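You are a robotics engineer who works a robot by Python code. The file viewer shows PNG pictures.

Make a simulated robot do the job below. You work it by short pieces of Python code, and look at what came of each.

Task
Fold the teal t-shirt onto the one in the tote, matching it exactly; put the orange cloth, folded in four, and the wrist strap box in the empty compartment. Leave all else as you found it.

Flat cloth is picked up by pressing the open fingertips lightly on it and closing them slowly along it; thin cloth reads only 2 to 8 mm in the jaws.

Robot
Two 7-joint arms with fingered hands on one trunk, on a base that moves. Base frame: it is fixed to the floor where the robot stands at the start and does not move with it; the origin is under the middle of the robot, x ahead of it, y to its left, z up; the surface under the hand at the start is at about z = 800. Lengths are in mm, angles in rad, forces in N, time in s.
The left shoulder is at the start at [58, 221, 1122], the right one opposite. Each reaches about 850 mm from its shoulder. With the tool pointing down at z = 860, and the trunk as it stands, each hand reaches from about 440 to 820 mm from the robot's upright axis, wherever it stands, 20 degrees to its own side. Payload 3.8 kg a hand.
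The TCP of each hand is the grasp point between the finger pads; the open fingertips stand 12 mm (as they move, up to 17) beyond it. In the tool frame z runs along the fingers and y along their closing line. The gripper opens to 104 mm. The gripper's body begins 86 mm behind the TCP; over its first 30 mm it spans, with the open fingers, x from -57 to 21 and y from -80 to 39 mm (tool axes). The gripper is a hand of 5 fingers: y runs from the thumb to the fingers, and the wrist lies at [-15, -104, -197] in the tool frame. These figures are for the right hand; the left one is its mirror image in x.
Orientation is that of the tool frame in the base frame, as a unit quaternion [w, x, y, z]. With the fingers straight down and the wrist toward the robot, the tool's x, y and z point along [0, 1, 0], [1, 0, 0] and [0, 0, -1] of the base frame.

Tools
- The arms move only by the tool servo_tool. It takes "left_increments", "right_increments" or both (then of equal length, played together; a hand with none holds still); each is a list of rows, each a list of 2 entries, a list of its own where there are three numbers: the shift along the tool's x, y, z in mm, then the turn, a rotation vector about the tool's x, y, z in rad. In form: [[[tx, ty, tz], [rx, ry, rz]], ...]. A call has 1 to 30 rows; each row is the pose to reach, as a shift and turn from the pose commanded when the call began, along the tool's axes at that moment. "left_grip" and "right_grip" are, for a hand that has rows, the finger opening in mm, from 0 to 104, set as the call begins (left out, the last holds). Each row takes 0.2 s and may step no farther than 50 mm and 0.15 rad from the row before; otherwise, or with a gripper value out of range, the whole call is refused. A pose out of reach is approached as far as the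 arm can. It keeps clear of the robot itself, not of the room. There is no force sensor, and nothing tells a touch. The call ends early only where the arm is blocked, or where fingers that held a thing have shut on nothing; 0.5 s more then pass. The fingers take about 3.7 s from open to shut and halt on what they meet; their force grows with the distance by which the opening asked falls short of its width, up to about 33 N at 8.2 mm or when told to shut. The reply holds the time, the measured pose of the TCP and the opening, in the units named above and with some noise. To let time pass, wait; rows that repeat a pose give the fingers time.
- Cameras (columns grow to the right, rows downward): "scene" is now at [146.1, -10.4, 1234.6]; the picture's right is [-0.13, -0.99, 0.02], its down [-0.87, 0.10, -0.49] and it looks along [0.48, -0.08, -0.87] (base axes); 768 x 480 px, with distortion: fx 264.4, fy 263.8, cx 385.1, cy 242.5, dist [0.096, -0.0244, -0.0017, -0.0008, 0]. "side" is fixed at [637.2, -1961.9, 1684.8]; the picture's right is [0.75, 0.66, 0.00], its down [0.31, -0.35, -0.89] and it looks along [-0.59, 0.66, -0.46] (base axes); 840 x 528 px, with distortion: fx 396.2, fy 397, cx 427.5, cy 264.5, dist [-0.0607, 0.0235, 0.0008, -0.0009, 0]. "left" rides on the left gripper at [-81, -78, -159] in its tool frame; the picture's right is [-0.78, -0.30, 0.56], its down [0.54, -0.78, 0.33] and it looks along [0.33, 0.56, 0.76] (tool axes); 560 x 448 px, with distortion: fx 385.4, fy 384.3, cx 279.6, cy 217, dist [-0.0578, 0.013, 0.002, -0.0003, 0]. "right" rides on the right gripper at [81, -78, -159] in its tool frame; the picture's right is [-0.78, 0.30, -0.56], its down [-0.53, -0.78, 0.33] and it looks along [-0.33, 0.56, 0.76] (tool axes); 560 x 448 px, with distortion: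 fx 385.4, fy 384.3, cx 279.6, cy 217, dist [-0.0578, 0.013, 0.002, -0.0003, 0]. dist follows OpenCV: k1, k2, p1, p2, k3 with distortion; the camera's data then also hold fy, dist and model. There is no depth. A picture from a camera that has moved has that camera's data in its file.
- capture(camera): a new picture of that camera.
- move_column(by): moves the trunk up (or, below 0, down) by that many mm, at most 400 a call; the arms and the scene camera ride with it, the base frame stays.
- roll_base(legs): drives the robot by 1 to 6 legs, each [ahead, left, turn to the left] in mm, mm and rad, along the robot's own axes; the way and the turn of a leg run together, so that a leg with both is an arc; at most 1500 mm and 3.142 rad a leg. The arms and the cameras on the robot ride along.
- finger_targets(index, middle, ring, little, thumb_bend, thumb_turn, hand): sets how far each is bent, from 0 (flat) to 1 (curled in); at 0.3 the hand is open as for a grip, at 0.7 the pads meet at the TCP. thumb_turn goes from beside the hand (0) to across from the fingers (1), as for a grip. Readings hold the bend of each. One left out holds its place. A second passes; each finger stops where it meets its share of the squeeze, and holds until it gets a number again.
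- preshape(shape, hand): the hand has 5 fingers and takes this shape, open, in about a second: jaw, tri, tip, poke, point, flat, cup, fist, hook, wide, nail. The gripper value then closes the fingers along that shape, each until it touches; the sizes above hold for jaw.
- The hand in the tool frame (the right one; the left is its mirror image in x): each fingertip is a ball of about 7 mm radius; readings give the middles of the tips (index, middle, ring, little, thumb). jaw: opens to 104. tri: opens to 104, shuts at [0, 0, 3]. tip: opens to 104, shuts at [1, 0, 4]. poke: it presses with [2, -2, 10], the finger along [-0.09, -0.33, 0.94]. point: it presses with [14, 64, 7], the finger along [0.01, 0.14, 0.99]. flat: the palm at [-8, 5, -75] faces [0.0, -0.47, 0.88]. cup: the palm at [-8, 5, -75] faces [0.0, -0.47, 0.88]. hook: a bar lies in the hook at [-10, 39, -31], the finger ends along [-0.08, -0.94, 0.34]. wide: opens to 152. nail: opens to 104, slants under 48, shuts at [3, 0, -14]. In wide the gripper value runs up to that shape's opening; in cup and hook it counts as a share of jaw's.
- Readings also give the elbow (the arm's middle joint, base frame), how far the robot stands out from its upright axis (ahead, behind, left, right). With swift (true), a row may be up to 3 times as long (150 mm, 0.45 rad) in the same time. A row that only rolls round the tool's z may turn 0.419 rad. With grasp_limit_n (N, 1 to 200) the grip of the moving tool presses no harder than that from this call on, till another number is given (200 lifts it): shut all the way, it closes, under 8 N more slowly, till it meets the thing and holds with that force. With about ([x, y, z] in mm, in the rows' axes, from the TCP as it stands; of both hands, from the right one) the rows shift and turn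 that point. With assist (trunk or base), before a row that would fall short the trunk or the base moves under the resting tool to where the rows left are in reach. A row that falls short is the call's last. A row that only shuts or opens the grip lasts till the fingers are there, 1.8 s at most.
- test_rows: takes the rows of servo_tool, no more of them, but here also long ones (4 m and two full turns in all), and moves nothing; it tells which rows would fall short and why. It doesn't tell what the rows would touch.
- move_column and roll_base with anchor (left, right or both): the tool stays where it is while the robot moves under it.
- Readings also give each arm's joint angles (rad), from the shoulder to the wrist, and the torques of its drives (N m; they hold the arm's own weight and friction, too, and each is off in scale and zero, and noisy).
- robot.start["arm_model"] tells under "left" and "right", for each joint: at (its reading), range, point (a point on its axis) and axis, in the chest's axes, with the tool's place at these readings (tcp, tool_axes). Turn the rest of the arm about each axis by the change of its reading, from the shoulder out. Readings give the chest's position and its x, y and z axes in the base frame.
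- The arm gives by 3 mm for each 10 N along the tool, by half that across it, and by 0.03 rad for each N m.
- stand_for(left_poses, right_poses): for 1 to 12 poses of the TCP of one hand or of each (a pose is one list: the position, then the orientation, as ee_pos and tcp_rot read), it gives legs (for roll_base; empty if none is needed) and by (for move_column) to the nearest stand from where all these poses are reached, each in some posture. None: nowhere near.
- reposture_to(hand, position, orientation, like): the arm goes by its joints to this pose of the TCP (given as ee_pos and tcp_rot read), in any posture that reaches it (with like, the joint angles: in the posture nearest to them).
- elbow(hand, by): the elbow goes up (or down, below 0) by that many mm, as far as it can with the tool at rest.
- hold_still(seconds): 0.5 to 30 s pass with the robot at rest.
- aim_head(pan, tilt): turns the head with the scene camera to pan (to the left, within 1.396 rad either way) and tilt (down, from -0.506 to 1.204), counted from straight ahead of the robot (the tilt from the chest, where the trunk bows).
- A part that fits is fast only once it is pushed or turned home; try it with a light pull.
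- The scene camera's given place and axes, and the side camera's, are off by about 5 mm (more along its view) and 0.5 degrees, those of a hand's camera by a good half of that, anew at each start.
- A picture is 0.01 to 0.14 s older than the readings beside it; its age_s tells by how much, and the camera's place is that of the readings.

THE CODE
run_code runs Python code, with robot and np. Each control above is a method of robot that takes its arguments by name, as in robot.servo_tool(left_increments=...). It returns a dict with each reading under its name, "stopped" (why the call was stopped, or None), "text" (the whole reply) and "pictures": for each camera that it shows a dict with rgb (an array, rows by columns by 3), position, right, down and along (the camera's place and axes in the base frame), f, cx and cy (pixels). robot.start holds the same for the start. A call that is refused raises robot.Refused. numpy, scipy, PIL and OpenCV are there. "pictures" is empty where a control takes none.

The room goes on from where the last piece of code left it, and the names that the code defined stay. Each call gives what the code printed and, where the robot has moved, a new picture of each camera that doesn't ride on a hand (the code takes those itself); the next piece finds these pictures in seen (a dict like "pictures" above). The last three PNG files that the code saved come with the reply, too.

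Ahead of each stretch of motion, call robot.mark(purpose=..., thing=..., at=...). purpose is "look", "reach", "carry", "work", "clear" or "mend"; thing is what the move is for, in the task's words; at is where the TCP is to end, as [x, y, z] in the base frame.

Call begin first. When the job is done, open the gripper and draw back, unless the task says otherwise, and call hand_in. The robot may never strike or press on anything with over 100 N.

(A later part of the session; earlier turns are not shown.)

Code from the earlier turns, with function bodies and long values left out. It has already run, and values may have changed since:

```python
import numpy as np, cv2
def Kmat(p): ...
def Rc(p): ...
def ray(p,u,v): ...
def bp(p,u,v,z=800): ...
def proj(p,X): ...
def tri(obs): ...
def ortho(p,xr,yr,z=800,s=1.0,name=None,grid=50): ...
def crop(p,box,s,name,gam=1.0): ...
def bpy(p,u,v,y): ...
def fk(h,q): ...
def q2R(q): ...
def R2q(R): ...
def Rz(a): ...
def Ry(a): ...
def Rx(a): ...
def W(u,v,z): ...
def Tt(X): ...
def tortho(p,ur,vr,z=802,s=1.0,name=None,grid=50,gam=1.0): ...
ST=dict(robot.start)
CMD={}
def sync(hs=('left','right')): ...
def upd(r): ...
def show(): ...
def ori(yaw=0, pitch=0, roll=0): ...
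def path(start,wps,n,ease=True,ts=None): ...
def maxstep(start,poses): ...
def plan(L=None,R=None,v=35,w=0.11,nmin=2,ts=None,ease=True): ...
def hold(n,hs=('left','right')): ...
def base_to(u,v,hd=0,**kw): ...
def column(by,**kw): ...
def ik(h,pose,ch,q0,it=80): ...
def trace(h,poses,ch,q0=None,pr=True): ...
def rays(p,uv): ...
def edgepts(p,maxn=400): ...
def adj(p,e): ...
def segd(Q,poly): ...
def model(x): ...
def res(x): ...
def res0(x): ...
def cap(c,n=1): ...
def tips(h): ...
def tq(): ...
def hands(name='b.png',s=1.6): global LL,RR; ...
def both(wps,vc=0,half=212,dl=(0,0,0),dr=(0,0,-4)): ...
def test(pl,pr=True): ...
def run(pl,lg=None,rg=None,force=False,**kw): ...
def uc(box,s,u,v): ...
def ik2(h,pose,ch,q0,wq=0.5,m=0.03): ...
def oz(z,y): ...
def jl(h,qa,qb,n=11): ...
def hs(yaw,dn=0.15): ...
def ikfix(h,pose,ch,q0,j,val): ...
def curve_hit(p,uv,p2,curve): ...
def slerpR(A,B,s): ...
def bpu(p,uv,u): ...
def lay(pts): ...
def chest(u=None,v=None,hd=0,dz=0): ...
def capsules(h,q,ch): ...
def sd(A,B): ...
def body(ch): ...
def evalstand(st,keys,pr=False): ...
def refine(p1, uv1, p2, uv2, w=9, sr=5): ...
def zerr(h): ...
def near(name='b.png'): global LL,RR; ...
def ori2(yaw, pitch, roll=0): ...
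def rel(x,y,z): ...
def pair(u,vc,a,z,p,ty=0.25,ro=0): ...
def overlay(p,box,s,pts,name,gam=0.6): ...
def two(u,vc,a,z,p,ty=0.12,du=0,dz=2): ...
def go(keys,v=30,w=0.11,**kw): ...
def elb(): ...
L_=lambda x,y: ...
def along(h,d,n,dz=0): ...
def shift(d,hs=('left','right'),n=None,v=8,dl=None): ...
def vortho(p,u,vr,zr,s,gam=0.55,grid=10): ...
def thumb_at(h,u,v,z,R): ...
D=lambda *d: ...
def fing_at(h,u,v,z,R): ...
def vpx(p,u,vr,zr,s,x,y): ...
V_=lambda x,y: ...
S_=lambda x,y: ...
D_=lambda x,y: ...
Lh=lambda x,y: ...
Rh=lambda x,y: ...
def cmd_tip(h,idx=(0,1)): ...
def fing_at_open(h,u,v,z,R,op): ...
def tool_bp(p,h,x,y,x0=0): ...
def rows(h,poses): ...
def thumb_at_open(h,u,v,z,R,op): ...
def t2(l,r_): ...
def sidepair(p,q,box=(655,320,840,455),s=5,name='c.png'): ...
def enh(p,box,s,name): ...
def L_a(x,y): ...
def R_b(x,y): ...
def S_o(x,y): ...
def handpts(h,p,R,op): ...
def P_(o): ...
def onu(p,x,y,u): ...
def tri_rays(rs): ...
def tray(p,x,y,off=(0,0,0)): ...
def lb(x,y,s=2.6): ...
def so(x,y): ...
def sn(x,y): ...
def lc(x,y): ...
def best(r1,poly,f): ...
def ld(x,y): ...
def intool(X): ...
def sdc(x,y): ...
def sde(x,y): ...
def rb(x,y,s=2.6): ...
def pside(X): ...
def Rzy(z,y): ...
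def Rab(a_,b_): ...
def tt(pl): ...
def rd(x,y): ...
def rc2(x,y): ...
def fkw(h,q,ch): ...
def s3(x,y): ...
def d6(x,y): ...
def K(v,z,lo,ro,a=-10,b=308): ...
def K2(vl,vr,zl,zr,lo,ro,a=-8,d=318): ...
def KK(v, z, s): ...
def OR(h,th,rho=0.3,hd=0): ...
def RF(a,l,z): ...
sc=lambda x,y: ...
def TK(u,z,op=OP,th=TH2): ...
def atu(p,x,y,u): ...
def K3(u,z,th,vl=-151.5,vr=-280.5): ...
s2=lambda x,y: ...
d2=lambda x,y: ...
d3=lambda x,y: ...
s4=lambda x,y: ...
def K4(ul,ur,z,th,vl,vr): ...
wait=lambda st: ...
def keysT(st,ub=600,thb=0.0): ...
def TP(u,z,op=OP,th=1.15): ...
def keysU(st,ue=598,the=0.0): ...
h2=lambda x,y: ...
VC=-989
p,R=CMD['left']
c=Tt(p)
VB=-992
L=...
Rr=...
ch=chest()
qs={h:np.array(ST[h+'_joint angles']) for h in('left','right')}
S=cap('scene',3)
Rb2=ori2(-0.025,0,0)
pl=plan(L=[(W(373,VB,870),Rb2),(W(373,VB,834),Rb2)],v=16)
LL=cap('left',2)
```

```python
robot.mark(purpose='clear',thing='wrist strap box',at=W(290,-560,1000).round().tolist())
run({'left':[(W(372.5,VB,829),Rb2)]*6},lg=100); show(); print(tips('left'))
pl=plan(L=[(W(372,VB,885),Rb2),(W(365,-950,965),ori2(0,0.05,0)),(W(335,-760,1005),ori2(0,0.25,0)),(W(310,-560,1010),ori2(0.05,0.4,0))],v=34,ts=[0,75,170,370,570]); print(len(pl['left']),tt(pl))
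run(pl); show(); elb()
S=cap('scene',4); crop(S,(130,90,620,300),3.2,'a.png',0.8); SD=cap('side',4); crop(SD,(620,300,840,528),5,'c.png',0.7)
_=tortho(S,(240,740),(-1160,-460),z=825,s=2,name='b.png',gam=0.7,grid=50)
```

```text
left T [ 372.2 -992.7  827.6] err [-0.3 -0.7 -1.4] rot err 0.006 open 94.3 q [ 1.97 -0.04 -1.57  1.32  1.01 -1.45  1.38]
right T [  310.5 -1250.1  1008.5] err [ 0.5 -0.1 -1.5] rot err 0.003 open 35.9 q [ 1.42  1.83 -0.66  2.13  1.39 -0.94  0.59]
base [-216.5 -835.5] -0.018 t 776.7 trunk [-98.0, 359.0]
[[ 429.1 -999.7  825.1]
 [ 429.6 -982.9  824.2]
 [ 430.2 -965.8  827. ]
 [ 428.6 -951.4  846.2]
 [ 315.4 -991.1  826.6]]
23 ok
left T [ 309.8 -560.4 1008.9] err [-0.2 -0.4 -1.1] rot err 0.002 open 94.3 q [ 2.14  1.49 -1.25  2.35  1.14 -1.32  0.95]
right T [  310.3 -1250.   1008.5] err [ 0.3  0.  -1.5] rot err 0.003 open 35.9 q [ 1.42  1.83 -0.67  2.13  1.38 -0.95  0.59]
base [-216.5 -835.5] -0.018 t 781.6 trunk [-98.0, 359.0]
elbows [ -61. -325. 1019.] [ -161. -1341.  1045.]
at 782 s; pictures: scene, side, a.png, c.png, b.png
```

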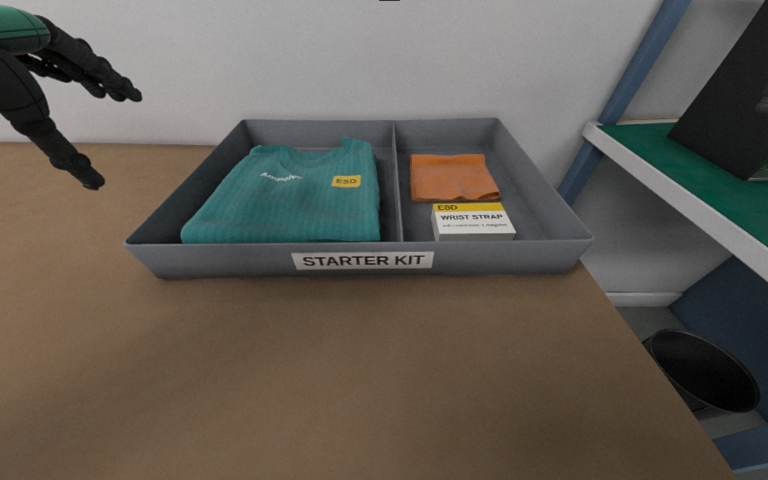

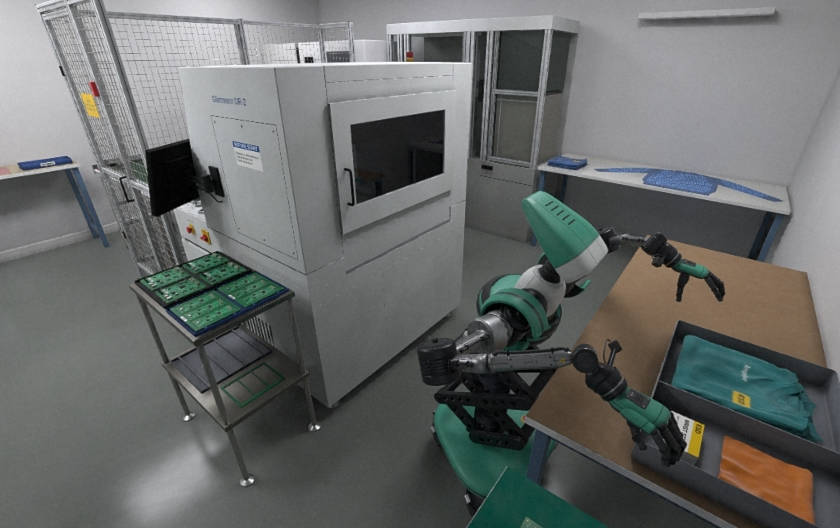

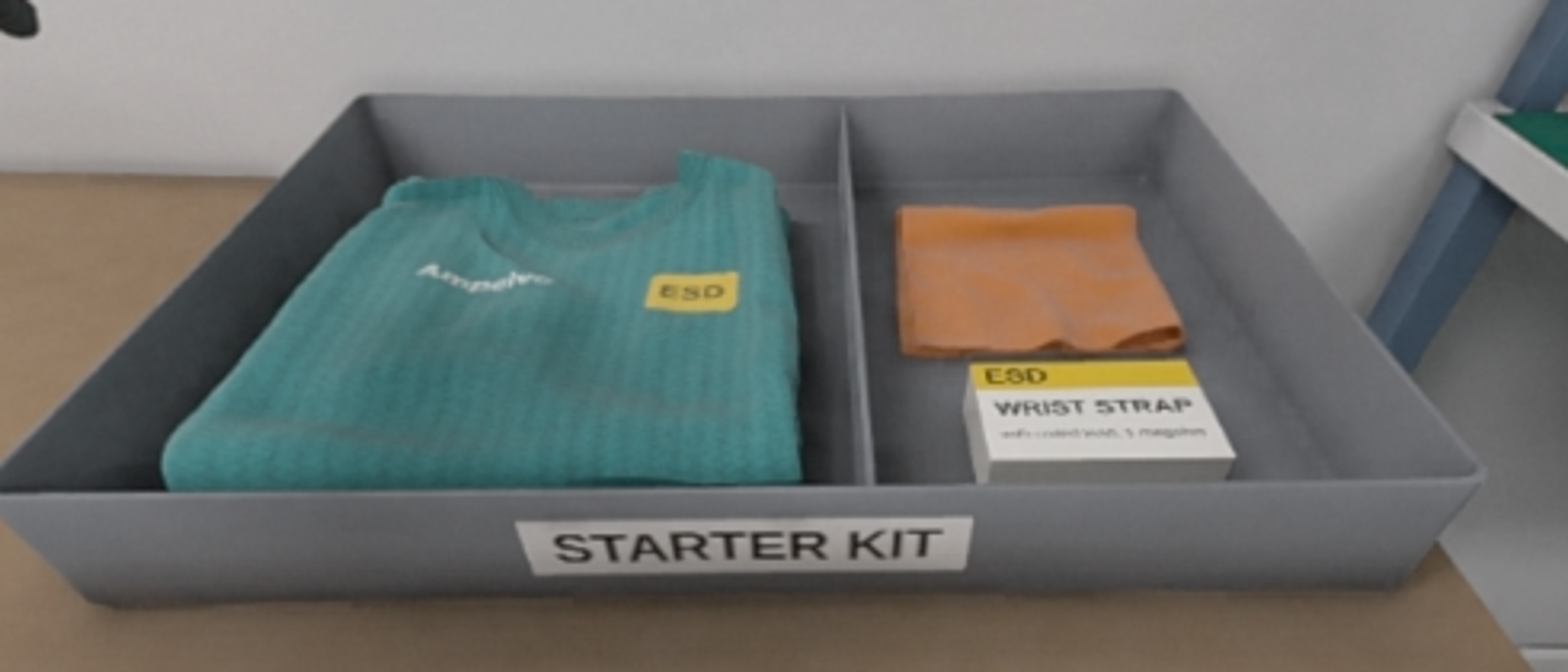

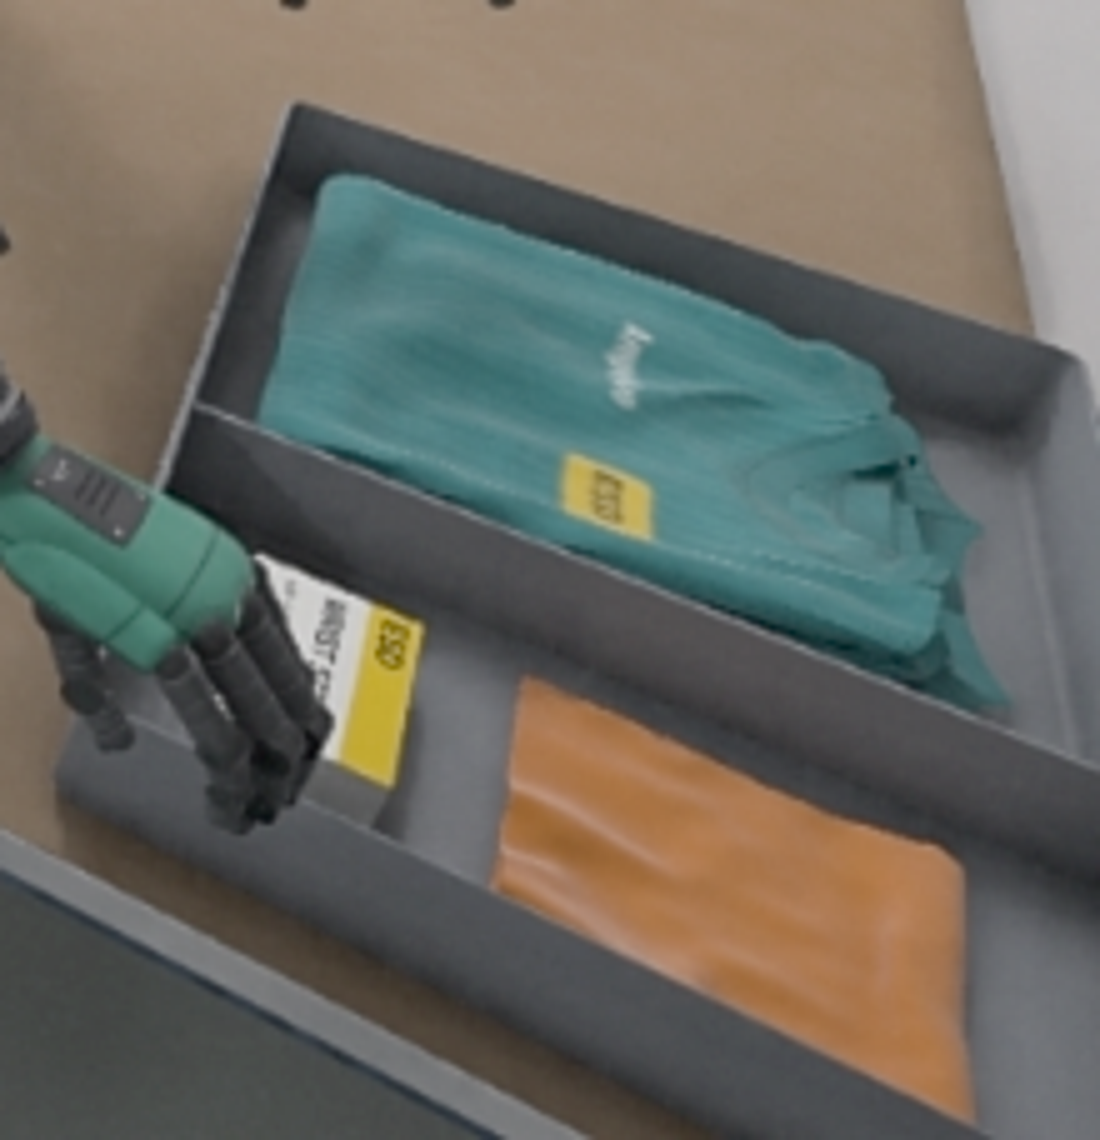

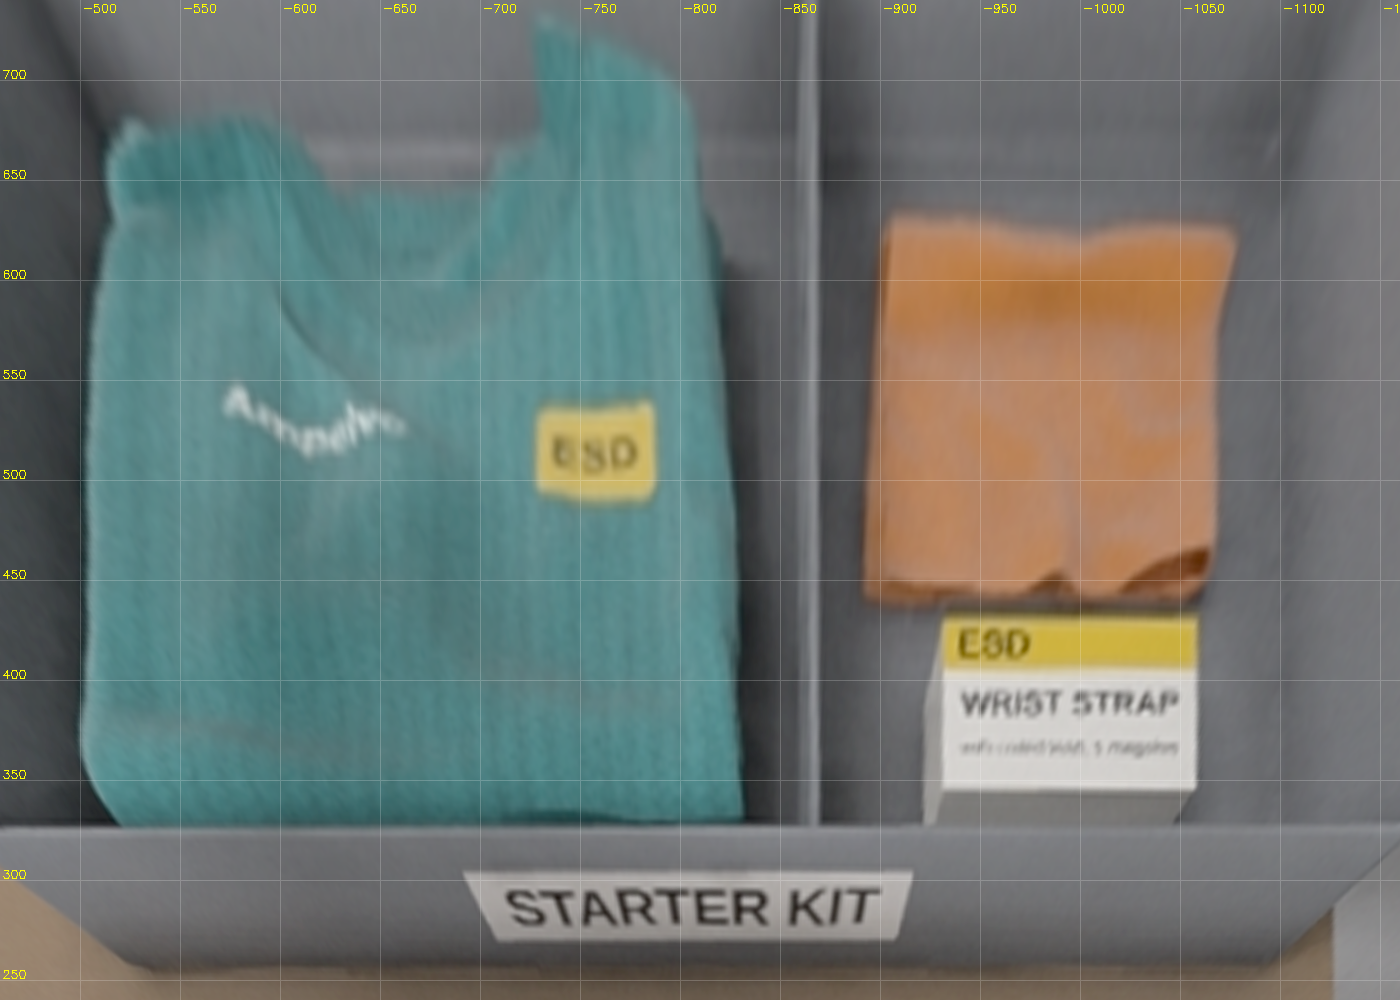

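```python
print('cart corner',Tt(bp(SD,294,292,850)).round(),Tt(bp(SD,294,292,750)).round())
robot.mark(purpose='clear',thing='tote',at=W(110,-560,1009).round().tolist())
r=base_to(-416,-832,-0.018); show()
S=cap('scene',4); crop(S,(180,70,600,250),3.6,'a.png',0.8); SD=cap('side',4); crop(SD,(620,300,840,528),5,'c.png',0.7)
```

```text
cart corner [ -988. -1192.   850.] [-1137. -1104.   750.]
left T [ 109.4 -558.5 1010.1] err [0. 0. 0.] rot err 0.0 open 94.3 q [ 2.14  1.49 -1.25  2.35  1.14 -1.32  0.95]
right T [  108.6 -1248.1  1009.6] err [0. 0. 0.] rot err 0.0 open 35.9 q [ 1.42  1.83 -0.67  2.13  1.38 -0.95  0.59]
base [-416.5 -830.8] -0.017 t 783.6 trunk [-98.0, 359.0]
at 784 s; pictures: scene, side, a.png, c.png
```

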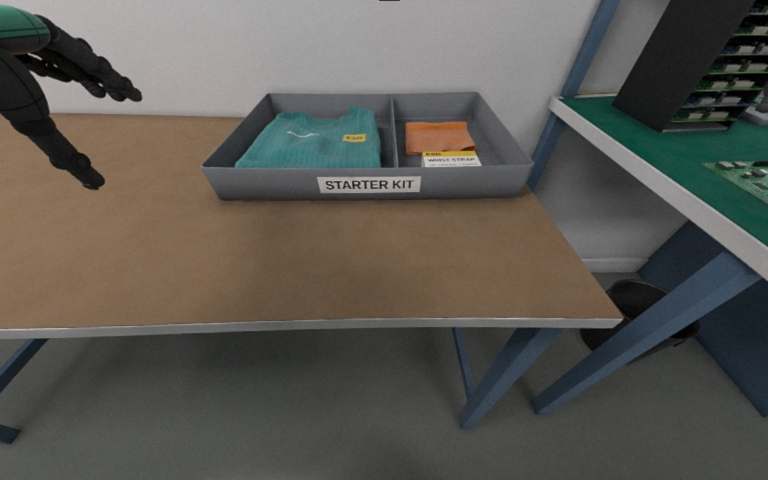

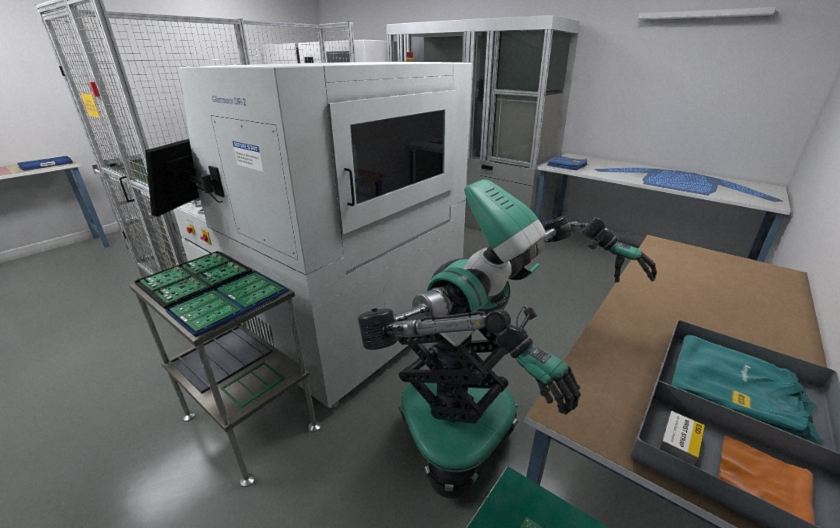

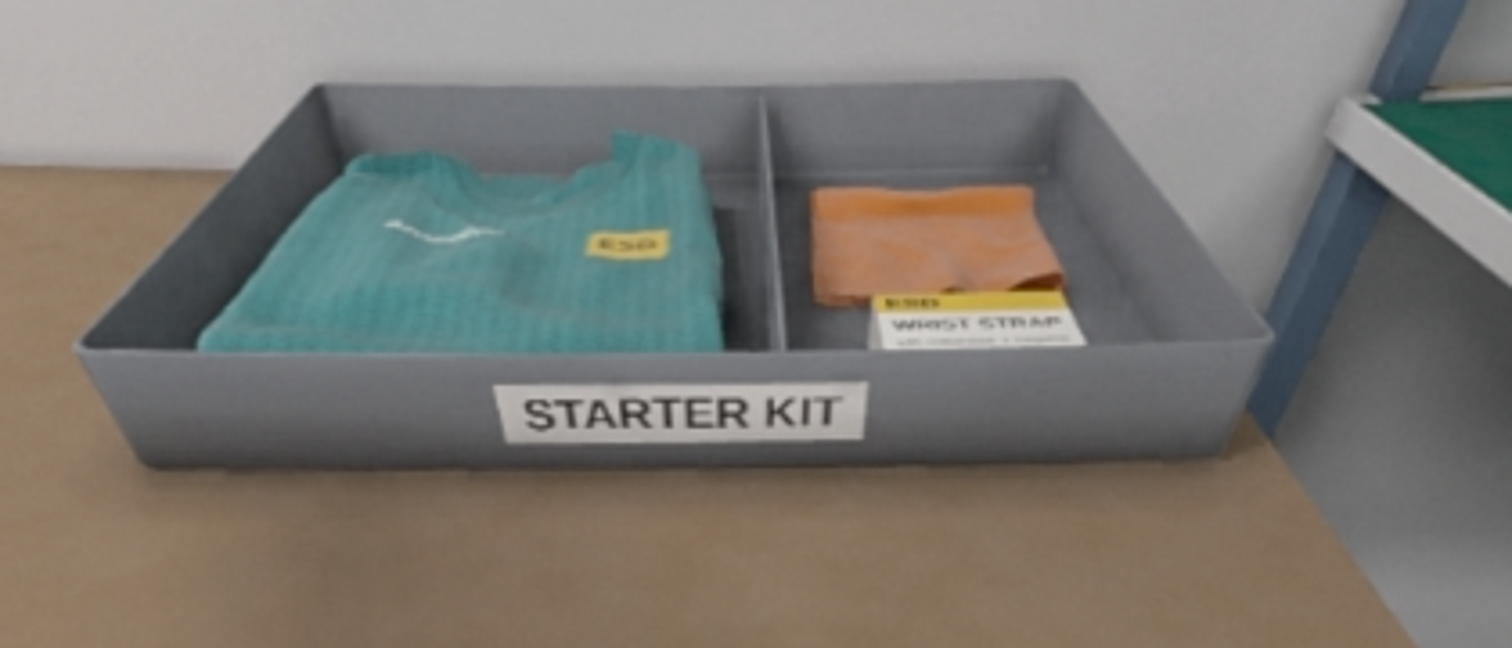

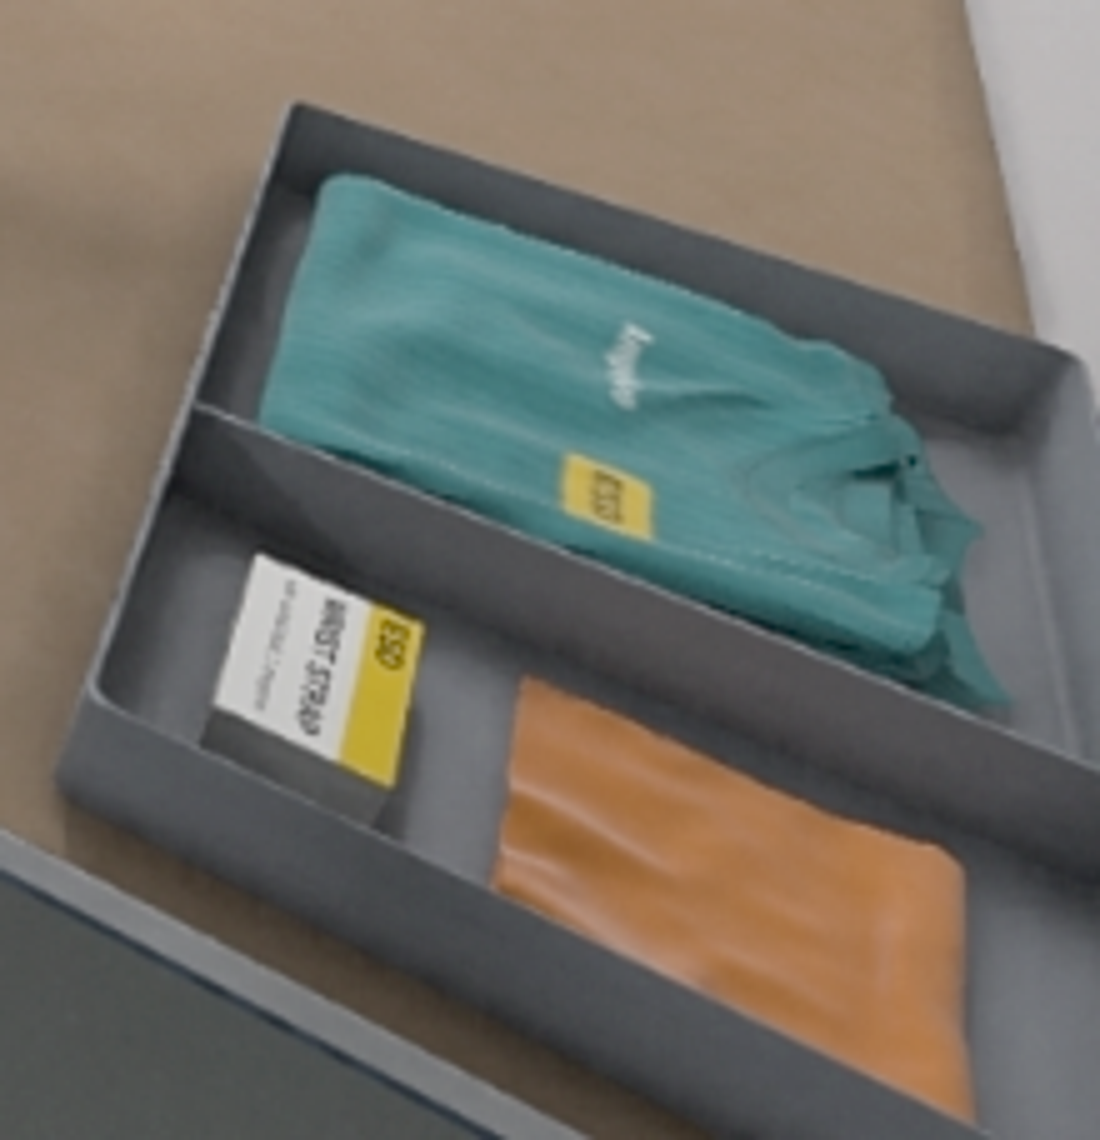

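Request:
hand_in()

```text
Handed in.
```

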